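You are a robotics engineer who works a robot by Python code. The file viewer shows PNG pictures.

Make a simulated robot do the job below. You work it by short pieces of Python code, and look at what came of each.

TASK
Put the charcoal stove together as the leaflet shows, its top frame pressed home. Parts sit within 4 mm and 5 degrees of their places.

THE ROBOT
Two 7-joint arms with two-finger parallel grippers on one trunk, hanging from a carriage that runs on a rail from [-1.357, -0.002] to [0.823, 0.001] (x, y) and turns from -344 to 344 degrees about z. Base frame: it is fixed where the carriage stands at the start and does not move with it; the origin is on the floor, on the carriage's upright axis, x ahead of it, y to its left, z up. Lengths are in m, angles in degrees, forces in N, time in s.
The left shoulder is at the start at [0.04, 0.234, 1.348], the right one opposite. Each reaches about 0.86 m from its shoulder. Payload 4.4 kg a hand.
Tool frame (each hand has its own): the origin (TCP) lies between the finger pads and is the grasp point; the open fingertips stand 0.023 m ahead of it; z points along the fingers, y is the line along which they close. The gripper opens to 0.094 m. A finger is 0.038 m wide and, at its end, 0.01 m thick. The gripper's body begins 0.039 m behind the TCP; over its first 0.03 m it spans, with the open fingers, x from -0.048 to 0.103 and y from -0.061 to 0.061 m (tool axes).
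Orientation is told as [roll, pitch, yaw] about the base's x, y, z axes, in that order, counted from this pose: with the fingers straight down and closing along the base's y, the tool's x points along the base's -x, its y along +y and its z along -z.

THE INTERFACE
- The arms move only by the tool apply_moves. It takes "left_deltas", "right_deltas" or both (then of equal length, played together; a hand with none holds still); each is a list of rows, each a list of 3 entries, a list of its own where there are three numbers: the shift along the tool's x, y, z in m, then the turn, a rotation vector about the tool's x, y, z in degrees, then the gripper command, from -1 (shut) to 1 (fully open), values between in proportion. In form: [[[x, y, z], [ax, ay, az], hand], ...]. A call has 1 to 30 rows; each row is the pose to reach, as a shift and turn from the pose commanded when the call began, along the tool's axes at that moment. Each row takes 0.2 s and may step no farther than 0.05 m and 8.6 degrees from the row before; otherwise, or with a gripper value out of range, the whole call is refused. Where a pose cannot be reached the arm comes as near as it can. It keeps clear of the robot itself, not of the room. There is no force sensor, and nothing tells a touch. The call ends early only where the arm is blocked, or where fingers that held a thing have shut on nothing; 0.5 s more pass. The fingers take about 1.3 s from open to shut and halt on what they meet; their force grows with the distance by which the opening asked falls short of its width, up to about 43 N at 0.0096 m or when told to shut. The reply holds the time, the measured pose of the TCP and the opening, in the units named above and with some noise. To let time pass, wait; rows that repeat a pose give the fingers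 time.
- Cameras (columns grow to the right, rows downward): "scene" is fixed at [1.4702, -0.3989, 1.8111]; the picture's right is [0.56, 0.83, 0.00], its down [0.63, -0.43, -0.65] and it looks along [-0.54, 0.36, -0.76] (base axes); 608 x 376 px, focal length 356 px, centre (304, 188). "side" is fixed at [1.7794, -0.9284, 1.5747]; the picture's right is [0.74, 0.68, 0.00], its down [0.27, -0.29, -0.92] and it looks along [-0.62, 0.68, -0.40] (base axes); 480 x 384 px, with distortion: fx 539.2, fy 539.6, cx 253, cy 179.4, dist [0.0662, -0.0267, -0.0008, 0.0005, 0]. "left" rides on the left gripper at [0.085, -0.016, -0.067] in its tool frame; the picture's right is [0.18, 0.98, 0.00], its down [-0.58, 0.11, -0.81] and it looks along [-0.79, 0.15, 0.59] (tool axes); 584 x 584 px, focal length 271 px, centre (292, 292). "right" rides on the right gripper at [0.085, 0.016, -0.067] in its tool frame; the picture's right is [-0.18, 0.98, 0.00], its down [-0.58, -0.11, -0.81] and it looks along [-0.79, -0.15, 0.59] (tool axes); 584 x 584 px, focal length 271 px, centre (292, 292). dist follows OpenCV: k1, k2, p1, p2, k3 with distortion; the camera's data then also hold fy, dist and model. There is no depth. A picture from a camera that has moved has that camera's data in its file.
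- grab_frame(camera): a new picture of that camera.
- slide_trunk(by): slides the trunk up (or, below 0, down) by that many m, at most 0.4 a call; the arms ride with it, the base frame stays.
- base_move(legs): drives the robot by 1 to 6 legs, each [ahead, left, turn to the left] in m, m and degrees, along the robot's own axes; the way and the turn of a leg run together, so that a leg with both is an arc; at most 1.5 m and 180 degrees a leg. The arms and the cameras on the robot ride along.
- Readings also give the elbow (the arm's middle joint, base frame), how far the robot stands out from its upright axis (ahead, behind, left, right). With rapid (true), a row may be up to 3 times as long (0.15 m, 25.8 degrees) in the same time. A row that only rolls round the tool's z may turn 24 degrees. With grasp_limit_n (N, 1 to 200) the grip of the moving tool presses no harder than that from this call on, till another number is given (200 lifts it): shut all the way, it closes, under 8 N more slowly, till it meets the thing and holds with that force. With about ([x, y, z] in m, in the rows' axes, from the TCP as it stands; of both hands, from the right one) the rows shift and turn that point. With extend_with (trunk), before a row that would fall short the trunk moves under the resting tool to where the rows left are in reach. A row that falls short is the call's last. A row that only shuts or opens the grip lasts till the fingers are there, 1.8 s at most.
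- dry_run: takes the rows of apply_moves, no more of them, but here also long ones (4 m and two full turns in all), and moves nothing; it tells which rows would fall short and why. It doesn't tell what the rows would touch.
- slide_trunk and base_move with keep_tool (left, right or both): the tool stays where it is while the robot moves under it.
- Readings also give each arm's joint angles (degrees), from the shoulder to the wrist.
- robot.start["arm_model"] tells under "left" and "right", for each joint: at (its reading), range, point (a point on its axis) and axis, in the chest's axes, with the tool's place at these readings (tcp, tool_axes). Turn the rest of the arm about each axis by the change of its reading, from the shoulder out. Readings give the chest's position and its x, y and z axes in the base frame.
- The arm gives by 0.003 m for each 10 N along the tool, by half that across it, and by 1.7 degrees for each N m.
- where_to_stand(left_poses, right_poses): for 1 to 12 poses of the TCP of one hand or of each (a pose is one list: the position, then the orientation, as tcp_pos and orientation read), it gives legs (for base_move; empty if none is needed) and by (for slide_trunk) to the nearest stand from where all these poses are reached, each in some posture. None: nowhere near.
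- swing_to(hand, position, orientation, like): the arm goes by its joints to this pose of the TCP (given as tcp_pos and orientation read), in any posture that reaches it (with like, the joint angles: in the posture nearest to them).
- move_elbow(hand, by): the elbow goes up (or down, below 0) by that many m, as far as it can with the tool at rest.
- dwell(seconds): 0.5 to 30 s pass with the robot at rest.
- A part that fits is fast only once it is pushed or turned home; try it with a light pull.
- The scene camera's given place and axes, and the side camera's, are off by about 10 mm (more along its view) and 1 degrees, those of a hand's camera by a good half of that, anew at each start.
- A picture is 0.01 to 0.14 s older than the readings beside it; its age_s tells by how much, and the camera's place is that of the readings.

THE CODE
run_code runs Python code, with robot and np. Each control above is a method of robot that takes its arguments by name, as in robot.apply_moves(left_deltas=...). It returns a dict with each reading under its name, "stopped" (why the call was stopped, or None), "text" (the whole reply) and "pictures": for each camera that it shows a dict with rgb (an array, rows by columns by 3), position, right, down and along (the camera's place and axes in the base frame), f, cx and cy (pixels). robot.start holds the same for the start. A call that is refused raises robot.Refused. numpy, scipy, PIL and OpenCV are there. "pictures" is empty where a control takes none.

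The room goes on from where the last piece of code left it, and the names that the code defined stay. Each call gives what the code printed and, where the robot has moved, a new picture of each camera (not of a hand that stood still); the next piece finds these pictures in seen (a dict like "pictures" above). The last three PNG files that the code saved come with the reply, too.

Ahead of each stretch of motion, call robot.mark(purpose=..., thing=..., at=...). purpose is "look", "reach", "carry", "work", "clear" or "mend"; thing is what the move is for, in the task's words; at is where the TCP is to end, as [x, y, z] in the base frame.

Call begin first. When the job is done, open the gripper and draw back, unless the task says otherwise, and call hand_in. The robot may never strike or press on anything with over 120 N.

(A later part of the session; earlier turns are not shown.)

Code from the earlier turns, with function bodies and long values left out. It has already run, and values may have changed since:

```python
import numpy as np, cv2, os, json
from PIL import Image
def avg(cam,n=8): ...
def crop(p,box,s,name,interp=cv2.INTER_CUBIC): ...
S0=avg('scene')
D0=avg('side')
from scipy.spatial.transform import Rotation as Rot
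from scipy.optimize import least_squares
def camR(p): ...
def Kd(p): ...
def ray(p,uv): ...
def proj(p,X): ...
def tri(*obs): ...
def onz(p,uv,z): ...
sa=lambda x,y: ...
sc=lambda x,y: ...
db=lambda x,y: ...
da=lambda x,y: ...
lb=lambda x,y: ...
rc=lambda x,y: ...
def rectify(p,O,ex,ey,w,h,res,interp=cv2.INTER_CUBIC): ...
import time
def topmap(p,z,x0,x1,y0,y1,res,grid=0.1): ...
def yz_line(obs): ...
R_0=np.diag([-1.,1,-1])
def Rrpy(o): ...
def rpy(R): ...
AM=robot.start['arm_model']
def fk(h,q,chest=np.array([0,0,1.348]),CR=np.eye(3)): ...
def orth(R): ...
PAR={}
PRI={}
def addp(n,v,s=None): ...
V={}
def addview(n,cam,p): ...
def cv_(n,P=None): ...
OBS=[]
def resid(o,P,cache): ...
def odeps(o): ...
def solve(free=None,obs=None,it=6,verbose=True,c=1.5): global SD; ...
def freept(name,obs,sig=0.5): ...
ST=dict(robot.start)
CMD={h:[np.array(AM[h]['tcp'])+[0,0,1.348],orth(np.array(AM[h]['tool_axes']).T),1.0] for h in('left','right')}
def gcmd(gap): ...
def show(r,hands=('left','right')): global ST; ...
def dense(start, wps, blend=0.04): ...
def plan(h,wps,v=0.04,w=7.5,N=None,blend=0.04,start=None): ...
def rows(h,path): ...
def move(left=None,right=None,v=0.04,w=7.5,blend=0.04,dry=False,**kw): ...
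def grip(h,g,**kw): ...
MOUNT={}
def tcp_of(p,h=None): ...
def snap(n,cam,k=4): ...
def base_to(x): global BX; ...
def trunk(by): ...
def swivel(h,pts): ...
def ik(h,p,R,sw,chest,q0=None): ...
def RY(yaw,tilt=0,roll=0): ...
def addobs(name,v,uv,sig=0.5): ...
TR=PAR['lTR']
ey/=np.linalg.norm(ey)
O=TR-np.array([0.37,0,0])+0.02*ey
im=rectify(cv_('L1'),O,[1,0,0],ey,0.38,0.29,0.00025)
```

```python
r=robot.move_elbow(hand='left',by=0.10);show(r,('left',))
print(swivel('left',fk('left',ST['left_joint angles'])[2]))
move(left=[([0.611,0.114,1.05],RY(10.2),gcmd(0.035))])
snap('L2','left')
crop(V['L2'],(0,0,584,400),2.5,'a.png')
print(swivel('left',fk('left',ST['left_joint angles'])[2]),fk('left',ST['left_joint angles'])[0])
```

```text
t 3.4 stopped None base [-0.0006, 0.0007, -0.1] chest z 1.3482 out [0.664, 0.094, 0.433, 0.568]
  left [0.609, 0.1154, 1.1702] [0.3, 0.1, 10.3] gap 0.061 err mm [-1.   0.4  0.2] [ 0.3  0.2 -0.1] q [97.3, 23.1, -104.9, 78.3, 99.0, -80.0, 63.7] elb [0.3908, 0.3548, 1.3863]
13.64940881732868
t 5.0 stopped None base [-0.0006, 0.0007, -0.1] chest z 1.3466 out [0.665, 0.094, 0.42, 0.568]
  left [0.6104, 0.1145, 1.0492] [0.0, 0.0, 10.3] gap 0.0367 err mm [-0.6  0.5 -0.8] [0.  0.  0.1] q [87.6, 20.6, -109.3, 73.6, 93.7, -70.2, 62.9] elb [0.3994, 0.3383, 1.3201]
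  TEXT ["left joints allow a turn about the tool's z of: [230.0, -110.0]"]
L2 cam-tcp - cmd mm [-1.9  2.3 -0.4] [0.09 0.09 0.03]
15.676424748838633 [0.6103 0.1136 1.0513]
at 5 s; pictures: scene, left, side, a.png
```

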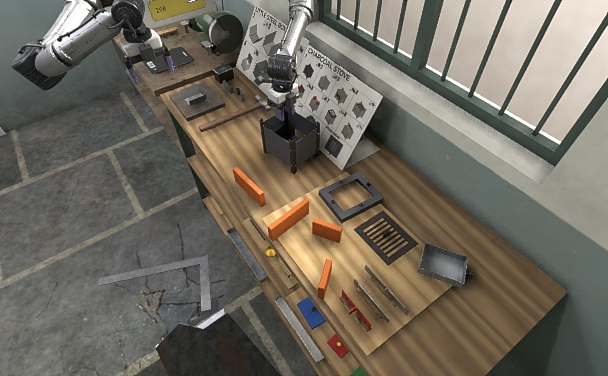

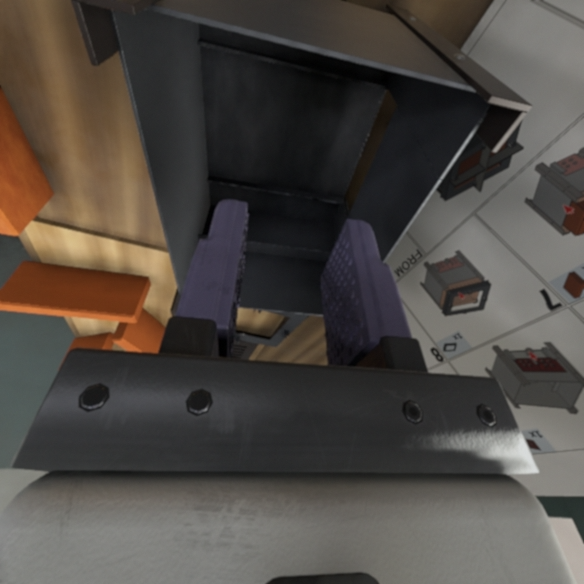

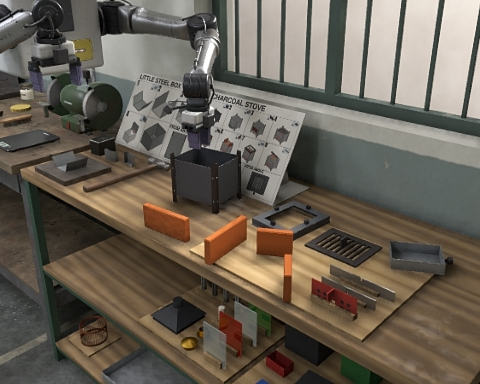

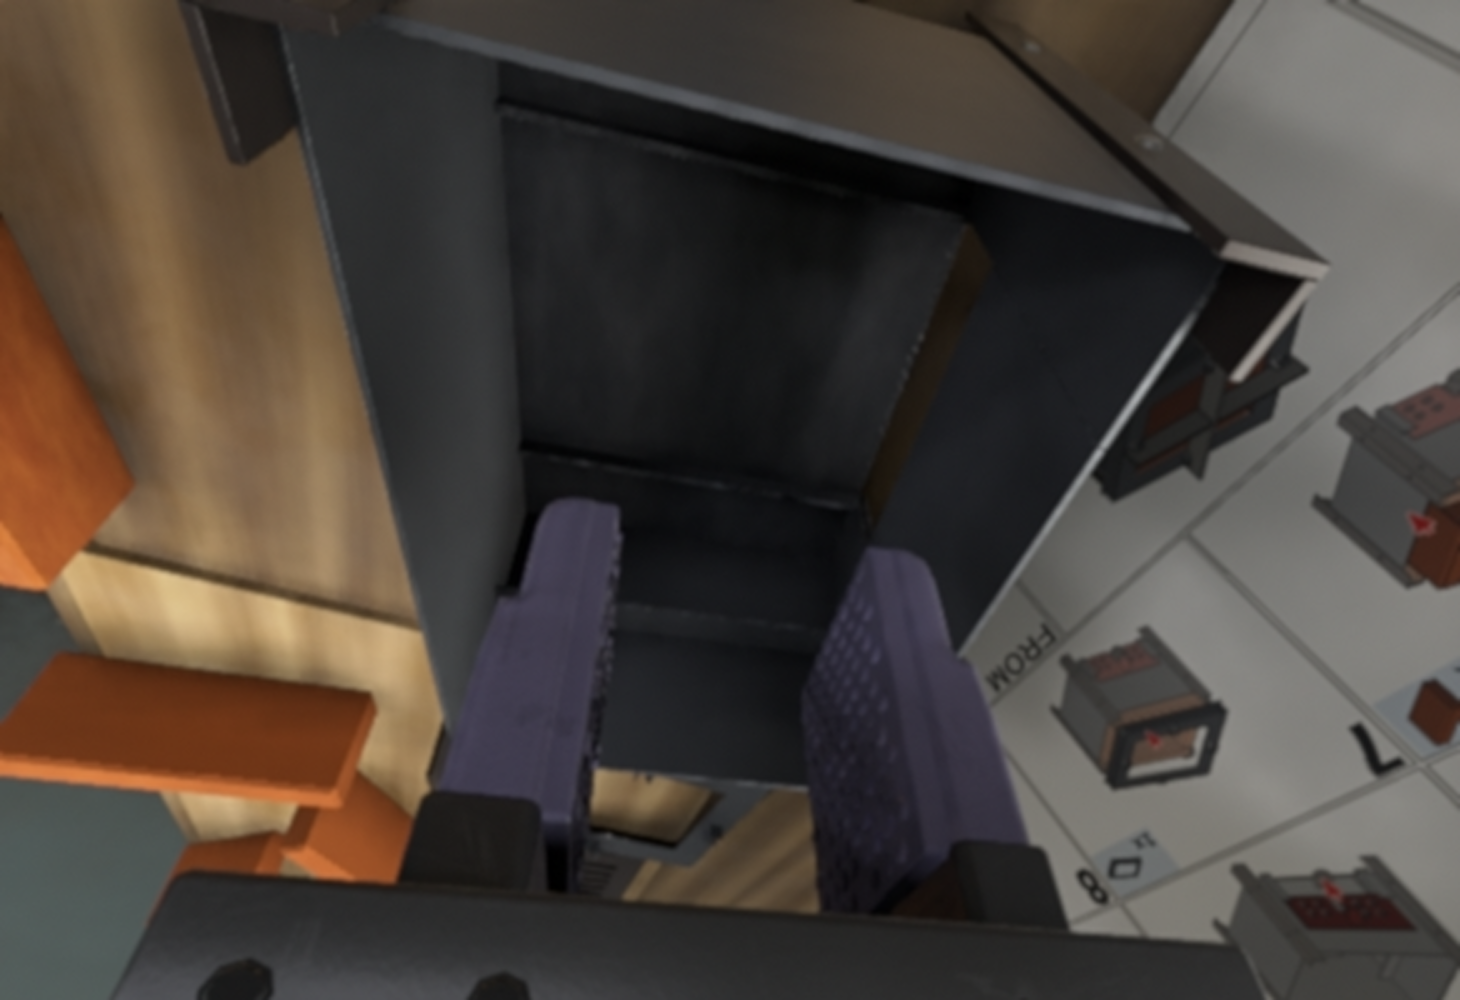

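```python
snap('S2','scene');snap('D2','side');snap('R2','right')
d=np.abs(V['S2']['f32']-S0['f32']).mean(2);d2=np.abs(V['D2']['f32']-D0['f32']).mean(2)
im=np.zeros((384,608+480));im[:376,:608]=d;im[:,608:]=d2
Image.fromarray(np.clip(im*5,0,255).astype(np.uint8)).save('a.png')
def gam(im,g=0.6): return (255*(im/255.)**g).astype(np.uint8)
crop(gam(V['R2']['rgb']),(424,60,584,280),5,'b.png')
a=crop(gam(V['S2']['rgb']),(245,90,335,180),8,'c.png');b=crop(gam(V['D2']['rgb']),(160,130,250,220),8,'c.png')
Image.fromarray(np.hstack([a,b])).save('c.png')
print([seen['left']['position'],V['L2']['position']])
```

```text
R2 cam-tcp - cmd mm [-1.4 -0.3  1.1] [-0.01 -0.    0.  ]
[array([0.5284, 0.0854, 1.1167]), array([0.5284, 0.0854, 1.1167])]
at 5 s; pictures: a.png, b.png, c.png
```

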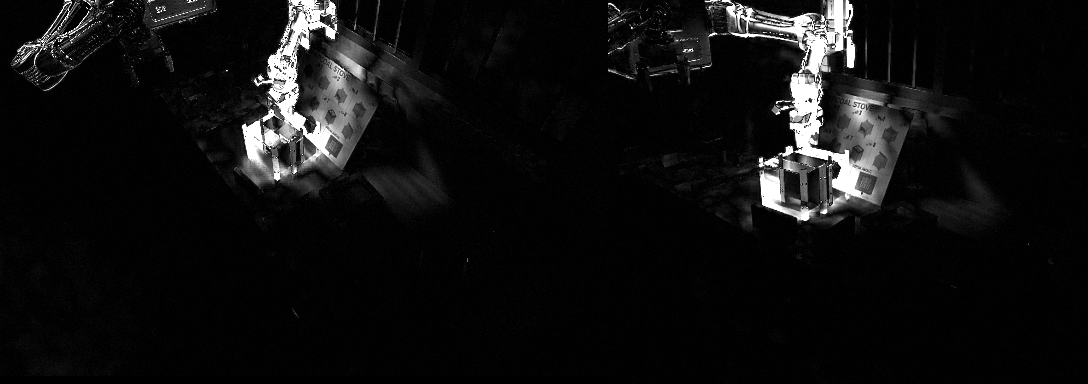

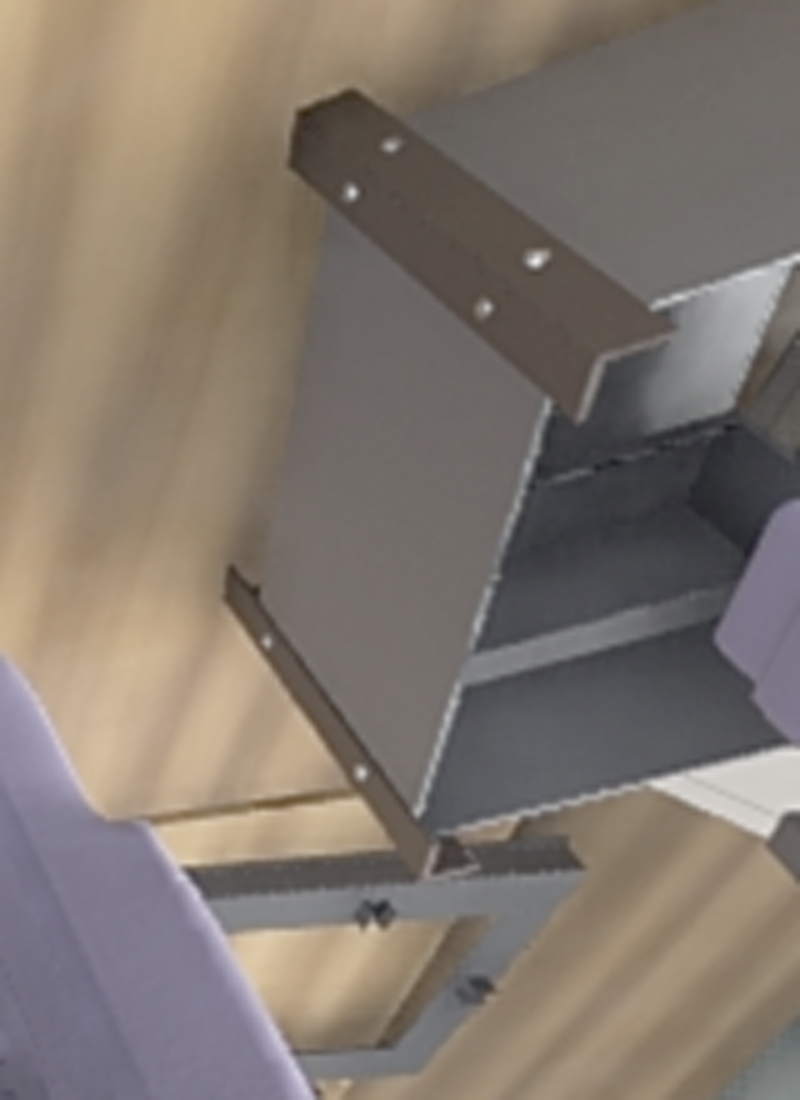

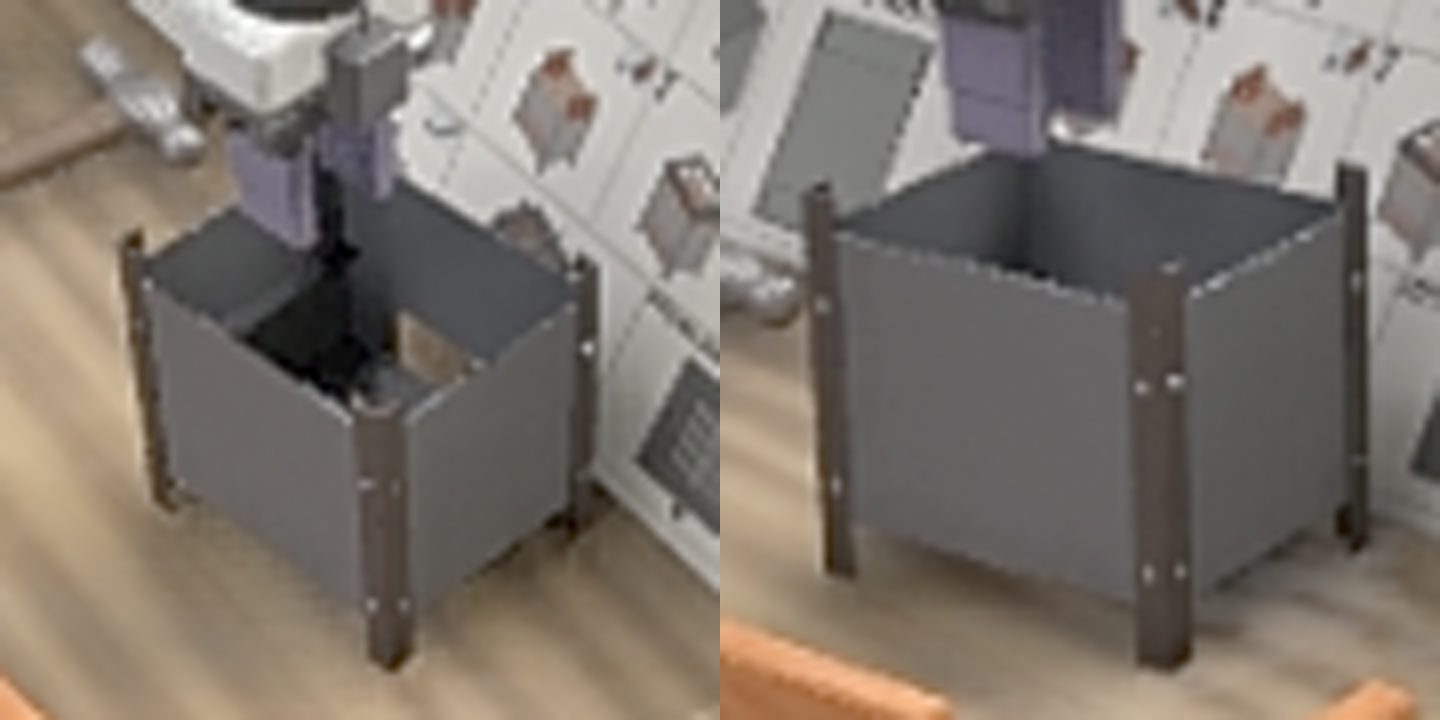

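```python
from scipy.special import ndtr
from scipy.ndimage import map_coordinates
# nominal mount axes, mirror-symmetric
_M=np.diag([1,-1,1.])@MOUNT['right'][1]@np.diag([-1,1,1.]);_M=orth(_M+MOUNT['left'][1])
MOUNT['left']=(MOUNT['left'][0],_M);MOUNT['right']=(MOUNT['right'][0],np.diag([1,-1,1.])@_M@np.diag([-1,1,1.]))
def fuse(n,wc=0.3):
    p=V[n];h=p['cam'];st=p['st']
    if 'raw' not in p: p['raw']={k:np.copy(p[k]) for k in('position','right','down','along')}
    tc,Rc=tcp_of(p['raw'],h);tf,Rf,_=fk(h,st[h+'_joint angles'],np.array(st['chest position']))
    t=(wc*p['cmd'][0]+0.4*np.array(st[h+'_tcp_pos'])+0.15*tf+0.12*tc)/(wc+.67)
    R=orth(1.5*Rc+Rrpy(st[h+'_orientation'])+0.5*Rf)
    p['tcp']=(t,R);p['position']=t+R@MOUNT[h][0];p['Rn']=R@MOUNT[h][1];p['right'],p['down'],p['along']=p['Rn'].T
for n,h in(('L0','left'),('R0','right')):
    V[n]['st']=robot.start;V[n]['cmd']=[np.array(AM[h]['tcp'])+[0,0,1.348],R_0,1]
for n in('L0','R0','L1','L2','R2'): fuse(n)
for n in('S0','D0'): V[n]['st']=robot.start
_snap=snap
def snap(n,cam,k=4,wc=0.3):
    _snap(n,cam,k)
    if cam in CMD: fuse(n,wc);PRI['v_'+n][1][:3]=0.0004
    V[n]['objs']=list(NOW.values());return V[n]
MODEL={};DN={};INST={};NOW={}
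def model(name,fn,**d):
    MODEL[name]=fn;DN[name]=list(d);addp('d_'+name,[v[0]/1000 for v in d.values()],[v[1]/1000 for v in d.values()])
def dims(name,P=None): return dict(zip(DN[name],(P or PAR)['d_'+name]))
def pd(name): print(name,{k:(round(v*1000,1),round(s*1000,1)) for (k,v),s in zip(dims(name).items(),SD.get('d_'+name,np.zeros(99)))}.__repr__().replace('np.float64',''))
def boxes(m,P=None):
    B=np.array(MODEL[m](**dims(m,P)),float).reshape(-1,3,2);return np.sort(B,2)
def inst(name,m,xyz,yaw,sig=(.02,.02,.01,.001,.001,.1)):
    INST[name]=m;addp(name,list(xyz)+[0,0,np.radians(yaw)],sig)
def pose(name,P=None):
    v=(P or PAR)[name];c,s=np.cos(v[5]),np.sin(v[5])
    return v[:3].copy(),np.array([[c,-s,0],[s,c,0],[0,0,1]])@cv2.Rodrigues(np.array([v[3],v[4],0.]))[0]
def pp(name): print(name,np.round(PAR[name][:3],4),np.round(np.degrees(PAR[name][3:]),2),'sd',np.round(SD[name][:3]*1000,2) if name in SD else '',np.round(np.degrees(SD[name][3:]),2) if name in SD else '')
HELD={}  # instance -> hand (pose is given in the flipped tool frame: axes of the base at orientation 0)
def toolpose(n,P=None):
    P=P or PAR;p=V[n];m=P['v_'+n];h=p['cam']
    R=p['Rn']@cv2.Rodrigues(m[3:].copy())[0]@MOUNT[h][1].T
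    return p['position']+p['Rn']@m[:3]-R@MOUNT[h][0],R
def wpose(name,n=None,P=None):
    t,R=pose(name,P)
    if name in HELD:
        h=HELD[name]
        if V[n]['cam']==h: T,Q=toolpose(n,P)
        elif 'with' in V[n]: T,Q=toolpose(V[n]['with'],P)
        else: T,Q=np.array(V[n]['st'][h+'_tcp_pos']),Rrpy(V[n]['st'][h+'_orientation'])
        Q=Q@R_0;return T+Q@t,Q@R
    return t,R
def gripboxes(gap):
    g=gap/2
    B=[[-.021,.021,g-.001,g+.012,-.004,.025],[-.021,.021,-g-.012,-g+.001,-.004,.025],[-.021,.021,g-.001,g+.017,-.05,.005],[-.021,.021,-g-.017,-g+.001,-.05,.005],[-.023,.023,g,g+.02,-.05,-.027],[-.023,.023,-g-.02,-g,-.05,-.027],[-.048,.03,-.063,.063,-.2,-.037]]
    return np.array(B).reshape(-1,3,2)
def blocked(C,X,t,R,B,eps=2e-5):
    o=(C-t)@R;d=(X-t)@R-o;d=np.where(np.abs(d)<1e-12,1e-12,d)
    a=(B[None,:,:,0]+eps-o)/d[:,None,:];b=(B[None,:,:,1]-eps-o)/d[:,None,:]
    t0=np.minimum(a,b).max(2);t1=np.maximum(a,b).min(2)
    return ((t0<t1)&(t0<1-1e-6)&(t1>0)).any(1)
def visedges(n,objs=None,step=1.0):
    c=cv_(n);objs=objs or V[n]['objs'];H,W=c['rgb'].shape[:2];st=V[n]['st']
    occ=[(*wpose(o,n),boxes(INST[o])) for o in objs]
    for h in CMD:
        T,Q=toolpose(n) if V[n]['cam']==h else (np.array(st[h+'_tcp_pos']),Rrpy(st[h+'_orientation']))
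        G=gripboxes(st[h+'_finger_gap'])
        if V[n]['cam']!=h: G=np.r_[G,np.array([[[0,.115],[-.045,.045],[-.12,-.04]]])]
        occ.append((T,Q,G))
    out=[]
    for oi,o in enumerate(objs):
        t,R,B=occ[oi]
        for bi,b in enumerate(B):
            for ax in range(3):
                a1,a2=[a for a in range(3) if a!=ax]
                for s1 in(0,1):
                    for s2 in(0,1):
                        f=np.zeros((2,3));f[1,ax]=1;f[:,a1]=s1;f[:,a2]=s2
                        E=(b[:,0]+f*(b[:,1]-b[:,0]))@R.T+t
                        if ((E-c['position'])@c['along']).min()<0.01: continue
                        e=proj(c,E);L=np.linalg.norm(e[1]-e[0])
                        if L<1.5 or e[:,0].max()<0 or e[:,1].max()<0 or e[:,0].min()>W or e[:,1].min()>H: continue
                        k=int(min(L/step,1500))+1;u=(np.arange(k)+.5)/k;z=(E-c['position'])@c['along'];u=u*z[0]/(u*z[0]+(1-u)*z[1])
                        F=f[0]+u[:,None]*(f[1]-f[0]);Xl=b[:,0]+F*(b[:,1]-b[:,0]);X=Xl@R.T+t;uv=proj(c,X)
                        ok=(uv>1).all(1)&(uv[:,0]<W-1)&(uv[:,1]<H-1)
                        cnt=0
                        for d1 in(-1,1):
                            for d2 in(-1,1):
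                                q=Xl.copy();q[:,a1]+=d1*1e-5;q[:,a2]+=d2*1e-5
                                cnt=cnt+((q[:,None,:]>B[None,:,:,0])&(q[:,None,:]<B[None,:,:,1])).all(2).any(1)
                        ok&=(cnt%2==1)
                        for oc in occ:
                            if ok.any(): ok[ok]&=~blocked(c['position'],X[ok],*oc)
                        if ok.any(): out.append(dict(o=o,bi=bi,F=F[ok],uv=uv[ok],t=(e[1]-e[0])/L,key=(bi,ax,s1,s2),i=np.nonzero(ok)[0]))
    return out
PSF={'left':1.0,'right':0.45,'scene':0.45,'side':0.55}
def mkfn(o,n,bi,F):
    def fn(P):
        b=boxes(INST[o],P)[bi];t,R=wpose(o,n,P);return (b[:,:,0]+F*(b[:,:,1]-b[:,:,0]))@R.T+t
    return fn
def match(n,which=None,Rs=1.5,skip=None):
    global OBS
    E=visedges(n);which=which or V[n]['objs'];im=V[n]['f32'];sg=PSF[V[n]['cam']];H,W=im.shape[:2]
    OBS=[o for o in OBS if not(o['kind']=='edge' and o['view']==n and o['tag'] in which)]
    if not E: return
    AU=np.vstack([e['uv'] for e in E]);AI=np.concatenate([[i]*len(e['uv']) for i,e in enumerate(E)]);res={}
    for ei,e in enumerate(E):
        if e['o'] not in which or (skip and skip(e)): continue
        t=e['t'];nn=np.array([-t[1],t[0]]);got=[]
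        for run in np.split(np.arange(len(e['i'])),np.nonzero(np.diff(e['i'])>1)[0]+1):
            if len(run)<7: continue
            run=run[2:-2]
            for ch in np.array_split(run,max(1,len(run)//10)):
                j=ch[len(ch)//2];u=e['uv'][j];hl=(len(ch)-1)/2
                if min(u[0],u[1],W-u[0],H-u[1])<5: continue
                d=AU-u;dt=d@t;dn=d@nn;m=(np.abs(dt)<0.8)&(np.abs(dn)<14)&(AI!=ei)
                offs=sorted([0.]+[dn[m&(AI==k)].mean() for k in np.unique(AI[m]) if abs(E[k]['t']@t)>0.8])
                gp=1.6+2*sg;k0=offs.index(0.);a=b=k0
                while a>0 and offs[a]-offs[a-1]<gp: a-=1
                while b<len(offs)-1 and offs[b+1]-offs[b]<gp: b+=1
                cl=np.array(offs[a:b+1])
                if len(cl)>3: continue
                lo=cl[0]-Rs-1.5-1.5*sg;hi=cl[-1]+Rs+1.5+1.5*sg
                if a>0: lo=max(lo,offs[a-1]+min(1+1.5*sg,.45*(cl[0]-offs[a-1])))
                if b<len(offs)-1: hi=min(hi,offs[b+1]-min(1+1.5*sg,.45*(offs[b+1]-cl[-1])))
                s=np.arange(lo,hi,.25);tt=np.arange(-hl,hl+.1,1.)
                G=u+s[:,None,None]*nn+tt[None,:,None]*t-0.5
                y=cv2.remap(im,G[...,0].astype(np.float32),G[...,1].astype(np.float32),cv2.INTER_LINEAR,borderMode=cv2.BORDER_REPLICATE).mean(1);y=y-y.mean(0)
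                ds=np.arange(max(-Rs,lo-cl[0]+.6),min(Rs,hi-cl[-1]-.6)+.01,.1)
                if len(ds)<5: continue
                A=ndtr((s[None,:,None]-ds[:,None,None]-cl[None,None,:])/np.hypot(sg,.35));A=A-A.mean(1,keepdims=True)
                AtA=A.transpose(0,2,1)@A+np.eye(len(cl))*0.003;Aty=A.transpose(0,2,1)@y
                ex=(np.linalg.solve(AtA,Aty)*Aty).sum((1,2));k=ex.argmax();tot=(y**2).sum()
                if k in(0,len(ds)-1) or ex[k]<0.85*tot or np.sqrt(tot/y.size)<1.8: continue
                got.append((e['bi'],e['F'][j],u+ds[k]*nn,nn,0.18 if len(cl)==1 else 0.45))
        res.setdefault(e['o'],[]).extend([g+(min(1,4/len(got)),) for g in got])
    for o,g in res.items():
        if not g: continue
        bi,F,uv,nn,sig,w=[np.array(x) for x in zip(*g)]
        OBS.append(dict(view=n,kind='edge',fn=mkfn(o,n,bi,F),uv=uv,n=nn,sig=sig,w=w,deps=[o,'d_'+INST[o]],tag=o))
def overlay(n,box=None,s=3,name='a.png',g=0.6,dots=True,objs=None,gain=1.0,step=None):
    H,W=V[n]['rgb'].shape[:2];box=box or(0,0,W,H);x0,y0,x1,y1=box
    c=cv2.resize(V[n]['f32'][y0:y1,x0:x1],None,fx=s,fy=s,interpolation=cv2.INTER_CUBIC);c=(255*np.clip(c*gain/255,0,1)**g).astype(np.uint8).copy()
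    if objs!=[]:
        for e in visedges(n,objs,step or 4/s):
            q=((e['uv']-[x0,y0])*s).astype(int);m=(q>=0).all(1)&(q[:,0]<c.shape[1])&(q[:,1]<c.shape[0]);c[q[m,1],q[m,0]]=(0,255,0)
        if dots:
            for o in OBS:
                if o.get('view')==n and o['kind']=='edge':
                    for q in ((o['uv']-[x0,y0])*s).astype(int): cv2.circle(c,(int(q[0]),int(q[1])),1,(255,0,255),-1)
    if name: Image.fromarray(c).save(name)
    return c
def click(n,o,loc,uv,sig=0.5):
    def fn(P):
        t,R=wpose(o,n,P);l=eval(loc,{},dims(INST[o],P)) if isinstance(loc,str) else loc
        return R@np.array(l,float)+t
    OBS.append(dict(view=n,kind='pt',fn=fn,uv=np.array(uv,float),sig=sig,deps=[o,'d_'+INST[o]],tag=o,loc=loc))
# stove: front toward -x, width along y
def m_stove(D,W,t,Hw,Hp,zb,pw,pt,ow,oz,lz,lw,rw,rz):
    B=[[D,D+t,-W-t,W+t,zb-t,Hw],[-D-t,-D,-W-t,W+t,oz,Hw],[-D-t,D+t,-W-t,W+t,zb-t,zb]]
    for s in(1,-1):
        B+=[[-D-t,D+t,s*W,s*(W+t),zb-t,Hw],[-D-t,-D,s*ow,s*(W+t),zb,oz],[-D,D,s*(W-lw),s*W,lz-t,lz],[-D,D,s*rw,s*(rw+t),zb,rz]]
        for u in(1,-1):
            B+=[[u*(D+t),u*(D+t+pt),s*(W+t+pt-pw),s*(W+t+pt),0,Hp],[u*(D+t+pt-pw),u*(D+t+pt),s*(W+t),s*(W+t+pt),0,Hp]]
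    return B
model('stove',m_stove,D=(64,3),W=(80,3),t=(1.5,.5),Hw=(145,5),Hp=(160,5),zb=(25,5),pw=(16,3),pt=(2,.5),ow=(50,5),oz=(62,8),lz=(92,8),lw=(12,4),rw=(50,5),rz=(32,5))
inst('st0','stove',[.622,.051,.85],-79.8);inst('st1','stove',[.662,.10,.85],-79.8)
TOP={'A':'(D+t+pt,W+t+pt,Hp)','B':'(-D-t-pt,W+t+pt,Hp)','C':'(D+t+pt,-W-t-pt,Hp)','E':'(-D-t-pt,-W-t-pt,Hp)'}
for k in('pA','pB','pC','pBb','pCb'):
    for o in [o for o in OBS if o['tag']==k]:
        click(o['view'],'st0',TOP[k[1]].replace('Hp','0') if len(k)==3 else TOP[k[1]],o['uv'],1.0)
    OBS=[o for o in OBS if o['tag']!=k]
r2=lambda x,y:(424+x/5,60+y/5);s2=lambda x,y:(245+x/8,90+y/8);d2=lambda x,y:(160+(x-720)/8,130+y/8)
click('R2','st1',TOP['C'],r2(597,355));click('R2','st1',TOP['A'],r2(422,879));click('R2','st1',TOP['C'].replace('Hp','0'),r2(297,110))
click('L2','st1',TOP['E'],(1329/2.5,266/2.5));click('S2','st1',TOP['C'],s2(118,240));click('S2','st1',TOP['B'],s2(599,266));click('S2','st1',TOP['A'].replace('Hp','0'),s2(391,672))
click('D2','st1',TOP['C'],d2(803,188));click('D2','st1',TOP['B'],d2(1367,168));click('D2','st1',TOP['A'].replace('Hp','0'),d2(1170,672))
l2=lambda x,y:(x/2.5,y/2.5)
click('L2','st1','(-D-t-pt+pw,-W-t-pt,Hp)',l2(1228,240));click('L2','st1','(D+t+pt,-W-t-pt+pw,Hp)',l2(230,163));click('L2','st1','(D+t,-W-t-pt+pw,Hw)',l2(298,122))
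click('L2','st1','(-D,-ow,oz)',l2(991,262));click('L2','st1','(D,-rw,rz)',l2(498,102),1);click('L2','st1','(D,rw,rz)',l2(522,449),1);click('L2','st1','(-D,rw,rz)',l2(862,507),1)
click('L1','st0','(D,W-lw,lz)',(308/2,265/2),1);click('L1','st0','(D,W,lz)',(311/2,286/2),1);click('R0','st0','(-D,ow,oz)',rc(796,531));click('R0','st0','(-D,W-lw,lz)',rc(805,623),1);click('R0','st0','(-D-t,ow,zb)',rc(755,496),1)
click('L0','st0','(D,W-lw,lz)',lb(180,365),1);click('L0','st0','(D,rw,rz)',lb(205,262),1)
for n in('S0','D0','L0','R0','L1'): V[n]['objs']=['st0']
for n in('S2','D2','L2','R2'): V[n]['objs']=['st1']
addp('zt',[.85],[.01])
def ontable(o,dz=0,sig=1e-4,ref='zt'): OBS.append(dict(kind='con',fn=lambda P:P[o][2]-P[ref][0]-dz,sig=sig,deps=[o,ref],tag='z'+o))
ontable('st0');ontable('st1')
OBS.append(dict(kind='con',fn=lambda P:np.r_[cv_('R0',P)['position']-cv_('R2',P)['position'],cv_('R0',P)['along']-cv_('R2',P)['along'],cv_('R0',P)['right']-cv_('R2',P)['right']],sig=2e-4,deps=['v_R0','v_R2'],tag='same'))
addobs('b1b','L2',l2(48,589))
solve(c=50,it=3);solve(it=3);pd('stove');pp('st0');pp('st1')
t0=time.time()
for rs in(2,1.2):
    for n in V: match(n,Rs=rs)
    solve(it=3)
print(time.time()-t0);pd('stove');pp('st0');pp('st1');print(PAR['m_left'],SD['m_left'])
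overlay('L2',(0,0,584,360),2.6,'a.png');overlay('R0',(424,30,584,250),5,'b.png');overlay('L0',(0,0,200,180),5,'c.png');
```

```text
{'S0': (46, 0.17), 'D0': (38, 0.18), 'L0': (28, 0.25), 'R0': (24, 0.42), 'L1': (22, 0.27), 'R2': (6, 0.11), 'L2': (18, 0.15), 'S2': (6, 0.11), 'D2': (6, 0.11)}
{'S0': (46, 0.15), 'D0': (38, 0.14), 'L0': (28, 0.24), 'R0': (24, 0.32), 'L1': (22, 0.19), 'R2': (6, 0.07), 'L2': (18, 0.14), 'S2': (6, 0.11), 'D2': (6, 0.07)}
stove {'D': ((64.6), (0.5)), 'W': ((80.1), (0.6)), 't': ((1.4), (0.4)), 'Hw': ((141.5), (1.3)), 'Hp': ((159.0), (1.2)), 'zb': ((27.2), (2.3)), 'pw': ((14.8), (0.2)), 'pt': ((1.3), (0.2)), 'ow': ((46.0), (0.5)), 'oz': ((57.0), (1.4)), 'lz': ((83.8), (1.6)), 'lw': ((10.4), (0.8)), 'rw': ((48.1), (0.5)), 'rz': ((31.6), (1.5))}
st0 [0.6239 0.0502 0.8512] [  0.    -0.   -79.79] sd [3.64 3.19 3.49] [0.06 0.06 0.3 ]
st1 [0.6327 0.1153 0.8512] [ -0.01   0.02 -79.59] sd [3.66 3.23 3.49] [0.06 0.06 0.26]
{'S0': (86, 0.13), 'D0': (105, 0.16), 'L0': (153, 0.28), 'R0': (177, 0.16), 'L1': (163, 0.24), 'R2': (133, 0.17), 'L2': (299, 0.22), 'S2': (45, 0.24), 'D2': (56, 0.19)}
{'S0': (88, 0.13), 'D0': (103, 0.18), 'L0': (173, 0.24), 'R0': (192, 0.13), 'L1': (211, 0.23), 'R2': (135, 0.13), 'L2': (350, 0.17), 'S2': (49, 0.23), 'D2': (60, 0.15)}
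2.4629156589508057
stove {'D': ((65.0), (0.2)), 'W': ((80.1), (0.3)), 't': ((1.5), (0.0)), 'Hw': ((143.9), (0.5)), 'Hp': ((159.4), (0.6)), 'zb': ((25.6), (0.3)), 'pw': ((15.1), (0.1)), 'pt': ((1.8), (0.0)), 'ow': ((47.1), (0.2)), 'oz': ((59.3), (0.4)), 'lz': ((82.5), (0.4)), 'lw': ((11.0), (0.1)), 'rw': ((48.4), (0.2)), 'rz': ((30.3), (0.3))}
st0 [0.6233 0.0518 0.8513] [ -0.03  -0.02 -80.21] sd [3.26 2.88 3.21] [0.05 0.04 0.19]
st1 [0.6323 0.1175 0.8513] [  0.03   0.03 -79.67] sd [3.26 2.88 3.22] [0.05 0.05 0.19]
[-0.0012 -0.0028  0.0051 -0.006   0.0057 -0.0019] [0.0031 0.0029 0.0036 0.001  0.0027 0.0021]
at 5 s; pictures: a.png, b.png, c.png
```

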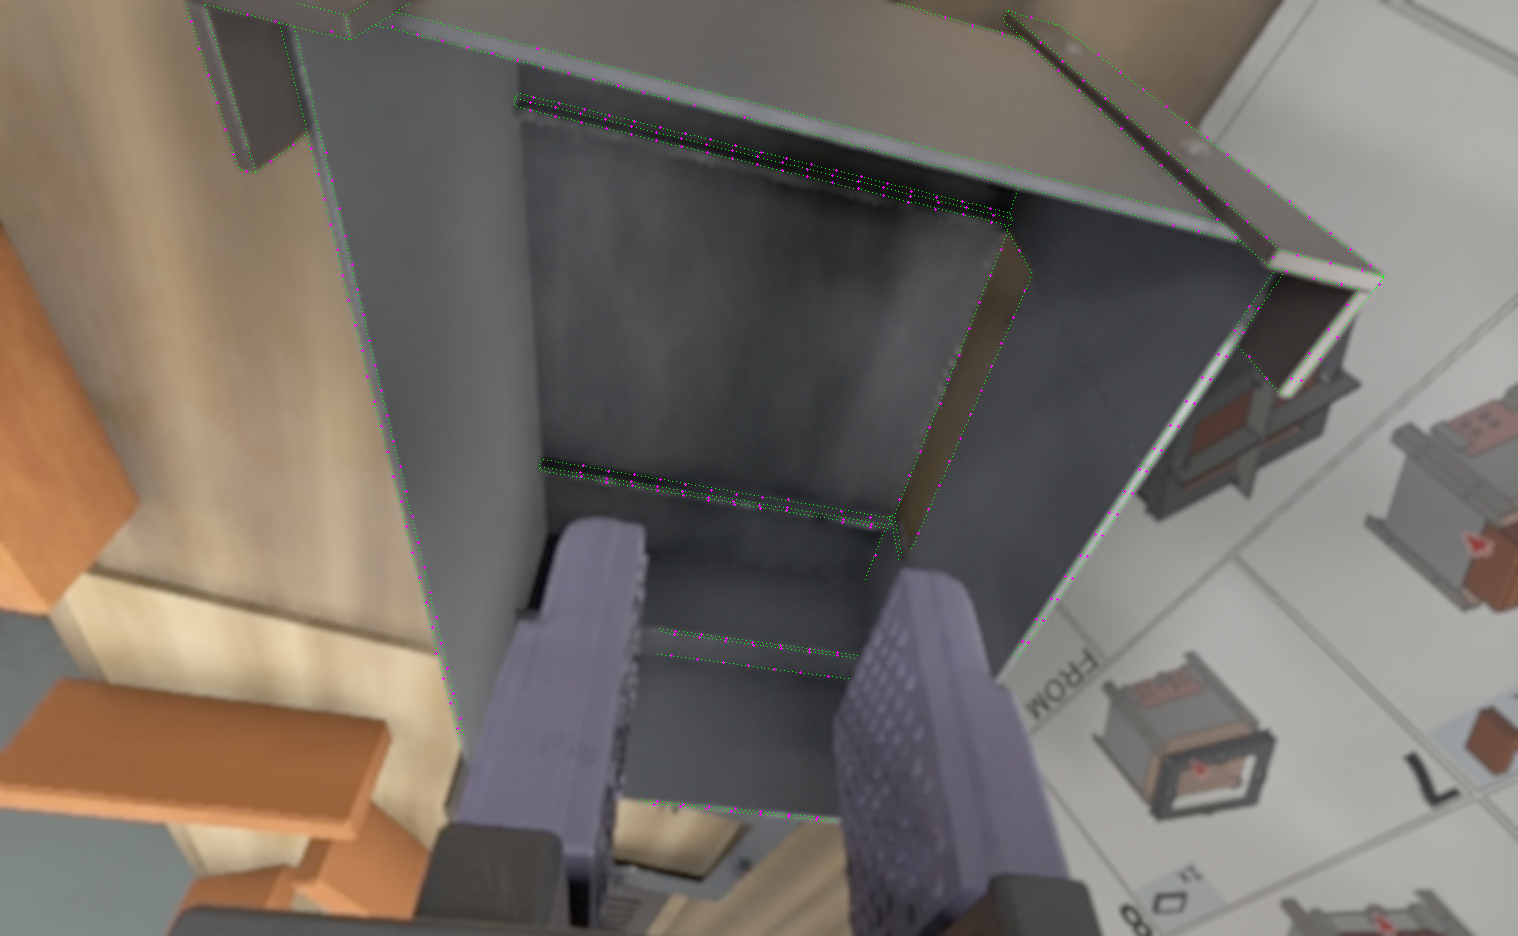

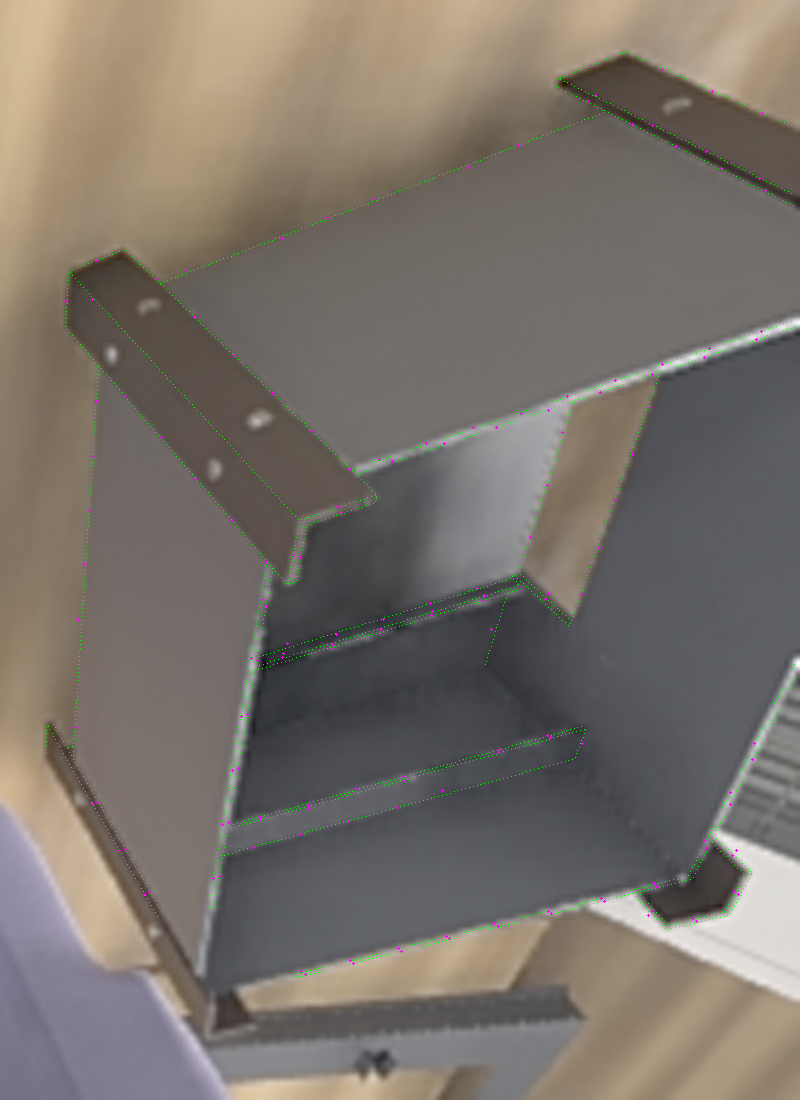

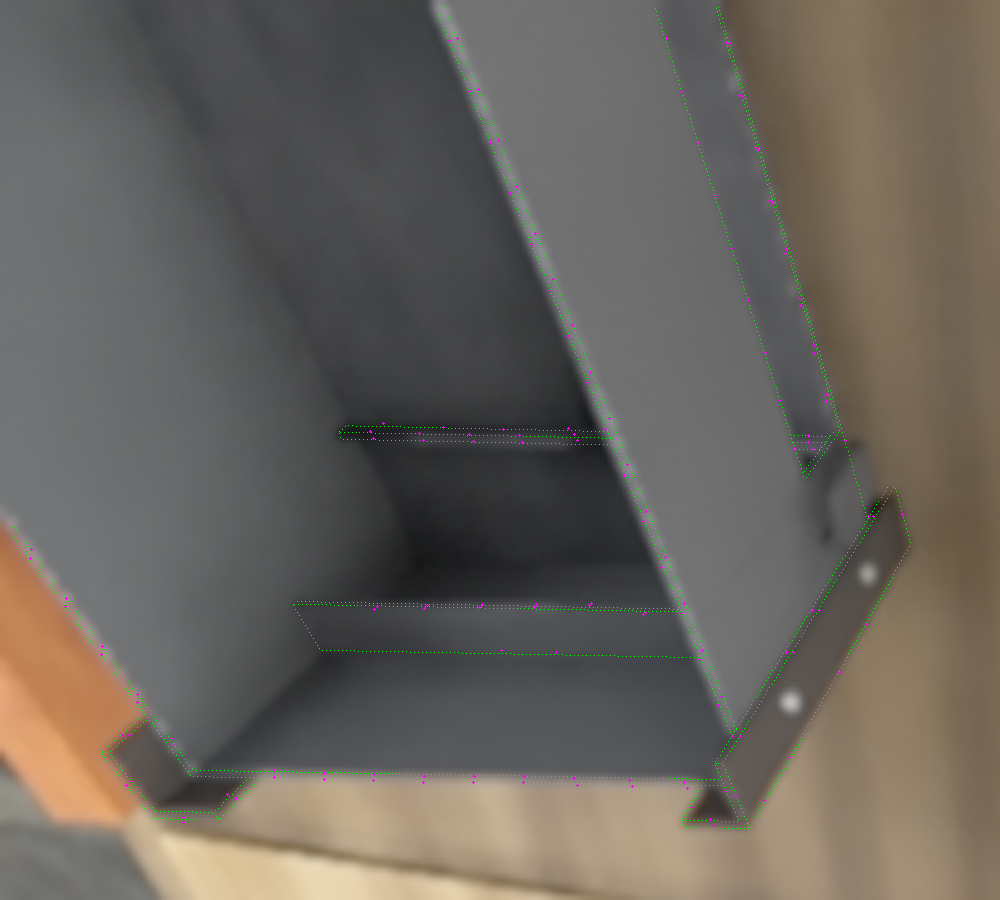

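```python
t,R=pose('st1');G=t+R@np.array([-0.0658,0,0.137]);yw=np.degrees(PAR['st1'][5])+90;print(G,yw)
robot.mark(purpose='reach',thing='stove body',at=G.tolist())
move(left=[(G+[0,0,0.055],RY(yw),gcmd(0.035),0.025),(G,RY(yw),gcmd(0.028))],v=0.03)
snap('L3','left');V['L3']['objs']=['st1']
overlay('L3',(0,0,584,360),2,'a.png');
```

```text
[0.6204 0.1821 0.9883] 10.327837489461302
t 6.8 stopped None base [-0.0006, 0.0007, -0.1] chest z 1.3488 out [0.676, 0.094, 0.447, 0.568]
  left [0.6208, 0.1833, 0.9879] [-0.1, 0.0, 10.2] gap 0.0289 err mm [ 0.4  1.2 -0.4] [-0.1 -0.  -0.1] q [81.7, 24.9, -110.3, 68.0, 91.8, -65.1, 54.2] elb [0.3862, 0.3675, 1.2852]
  TEXT ["left joints allow a turn about the tool's z of: [220.0, -120.0]"]
L3 cam-tcp - cmd mm [-0.2  0.6 -0.1] [-0.13  0.02  0.03]
at 7 s; pictures: scene, left, side, a.png
```

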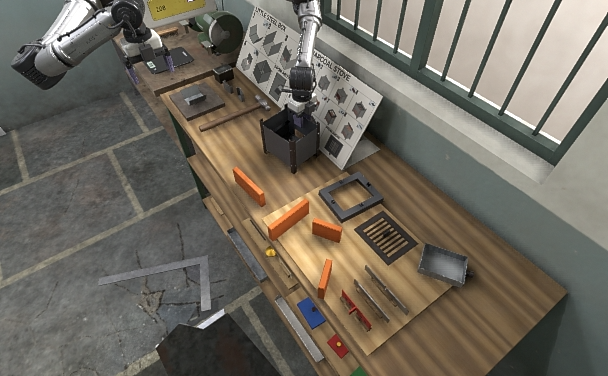

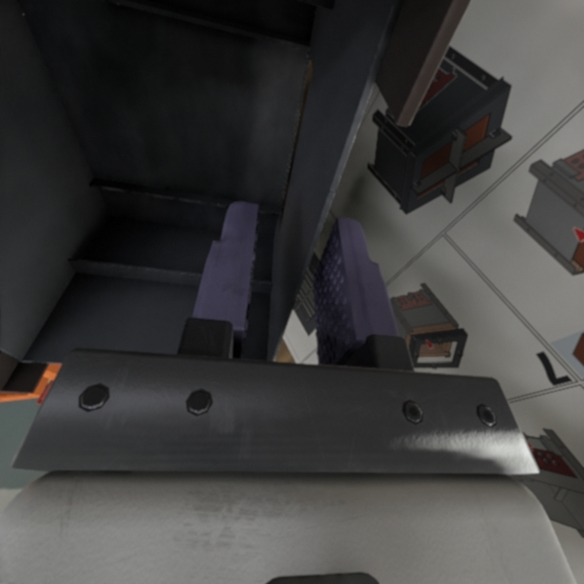

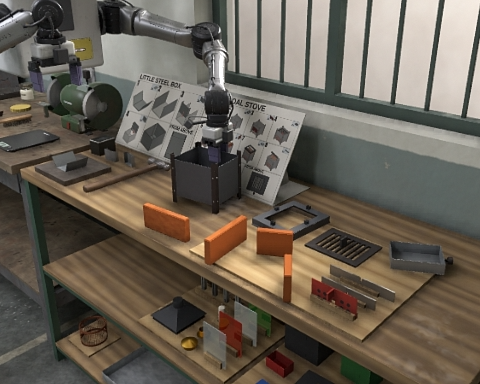

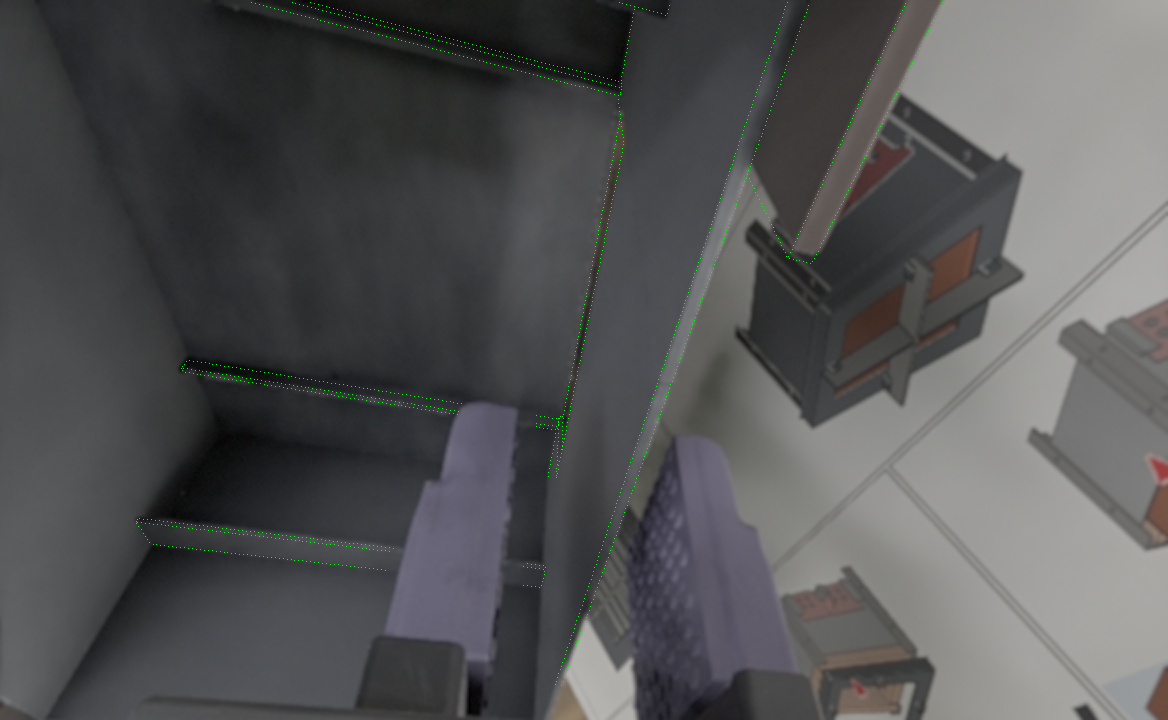

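```python
grip('left',-1)
snap('L4','left');inst('st2','stove',PAR['st1'][:3],np.degrees(PAR['st1'][5]),(.02,.02,.01,.01,.01,.1));V['L4']['objs']=['st2']
robot.mark(purpose='carry',thing='stove body',at=[0.564,0.06,0.988])
move(left=[(G+[0,0,0.009],RY(yw),-1,0.004),(G+[0,-0.012,0.012],RY(yw),-1)],v=0.012)
snap('L5','left',wc=0);snap('R5','right');V['L5']['objs']=['st2']
a=overlay('L4',(0,0,584,360),1.5,None,objs=[]);b=overlay('L5',(0,0,584,360),1.5,None,objs=[])
Image.fromarray(np.vstack([a,b])).save('a.png')
```

```text
t 7.6 stopped None base [-0.0006, 0.0007, -0.1] chest z 1.3488 out [0.676, 0.094, 0.448, 0.568]
  left [0.62, 0.1829, 0.988] [0.0, 0.0, 10.3] gap 0.0013 err mm [-0.4  0.8 -0.3] [ 0.  0. -0.] q [81.7, 25.0, -110.3, 68.1, 91.8, -65.1, 54.4] elb [0.3885, 0.3657, 1.2847]
  TEXT ["left joints allow a turn about the tool's z of: [220.0, -120.0]"]
L4 cam-tcp - cmd mm [0.2 1.5 0.2] [ 0.01 -0.04  0.01]
t 8.9 stopped None base [-0.0006, 0.0007, -0.1] chest z 1.3483 out [0.675, 0.094, 0.441, 0.568]
  left [0.6177, 0.17, 1.0004] [0.8, 0.3, 10.2] gap 0.0014 err mm [-2.7 -0.1  0.1] [ 0.7  0.4 -0.1] q [82.7, 24.0, -109.9, 68.8, 91.5, -67.0, 56.0] elb [0.3898, 0.3606, 1.289]
  TEXT ["left joints allow a turn about the tool's z of: [220.0, -120.0]"]
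L5 cam-tcp - cmd mm [-3.3  0.7 -1.2] [ 0.76  0.33 -0.06]
R5 cam-tcp - cmd mm [-1.9 -0.2  0.9] [-0.04  0.05 -0.17]
at 9 s; pictures: scene, left, side, a.png
```

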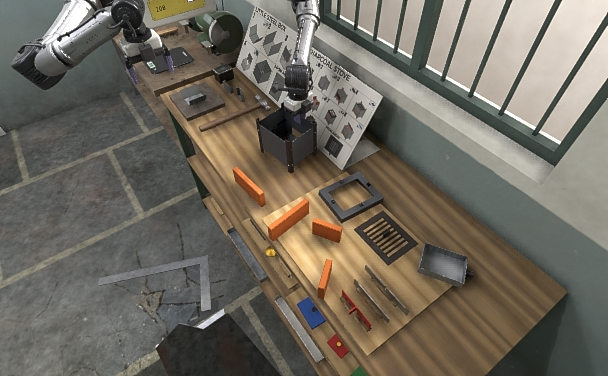

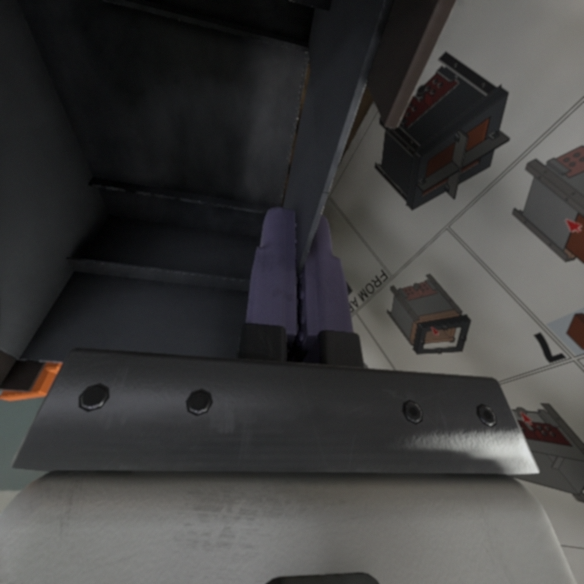

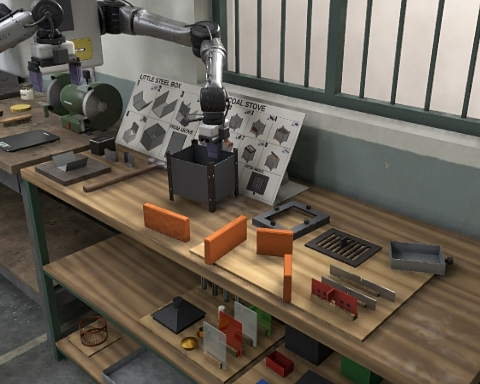

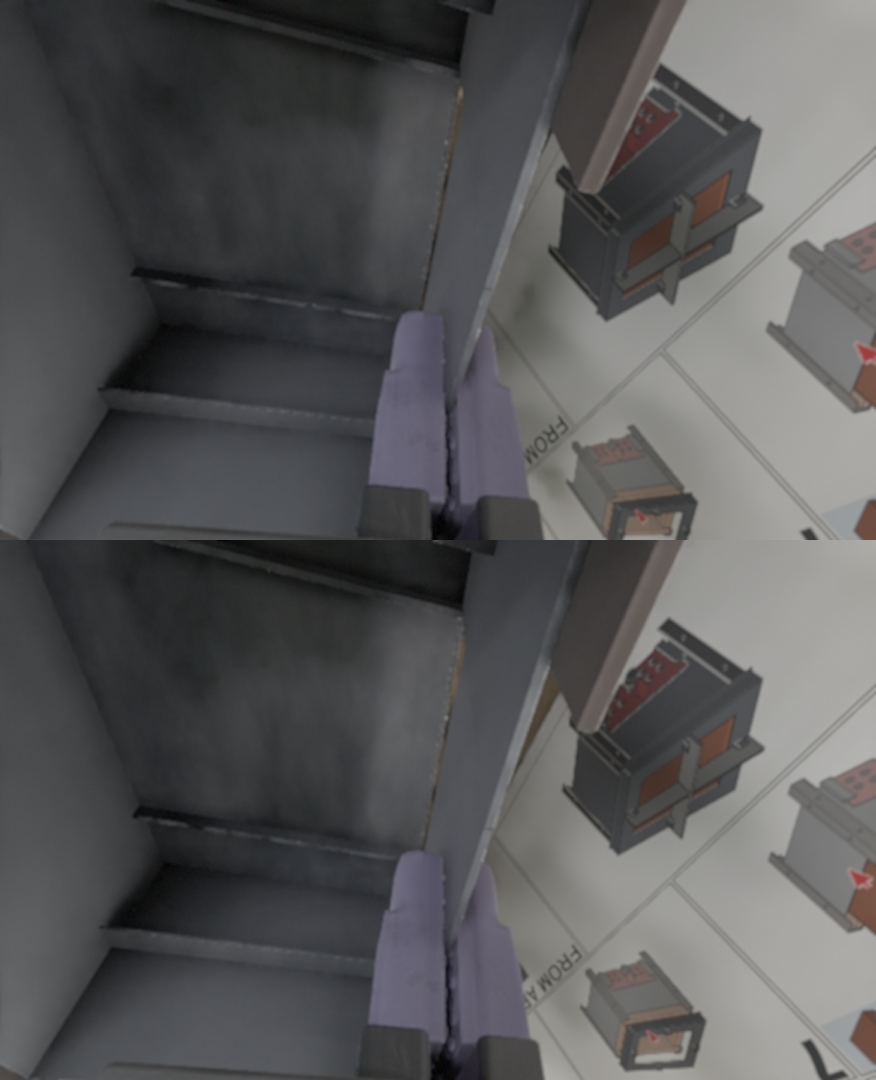

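```python
def tcp_for(c,y,z): a=np.radians(y+90);return np.array([c[0]+0.0658*np.cos(a),c[1]+0.0658*np.sin(a),z])
W=[]
for u in np.linspace(0,1,6)[1:]:
    c=np.array([0.6323,0.1055])+(np.array([0.63,0.06])-[0.6323,0.1055])*(1-(1-u)**2);y=yw+(90-yw)*u
    W.append((tcp_for(c,y,1.0),RY(y),-1,0.008))
W.append((tcp_for([0.63,0.06],90,0.9875),RY(90),-1))
move(left=W,v=0.02,w=6.5)
snap('L6','left');snap('R6','right');snap('S6','scene');snap('D6','side')
crop(gam(V['R6']['rgb']),(404,20,584,240),5,'a.png');
```

```text
t 12.6 stopped None base [-0.0006, 0.0007, -0.1] chest z 1.3512 out [0.613, 0.094, 0.391, 0.568]
  left [0.562, 0.0587, 0.9876] [-0.2, -0.1, 89.9] gap 0.0014 err mm [-2.2 -1.3  0.1] [ 0.1 -0.2 -0.1] q [81.7, 16.2, -110.9, 77.5, 86.5, -65.5, 153.5] elb [0.4007, 0.3107, 1.2875]
  TEXT ["left joints allow a turn about the tool's z of: [320.0, -20.0]"]
L6 cam-tcp - cmd mm [-3.6  0.8  0.2] [-0.04 -0.31 -0.03]
R6 cam-tcp - cmd mm [-1.8 -0.3  0.7] [-0.05  0.05 -0.18]
at 13 s; pictures: scene, left, side, a.png
```

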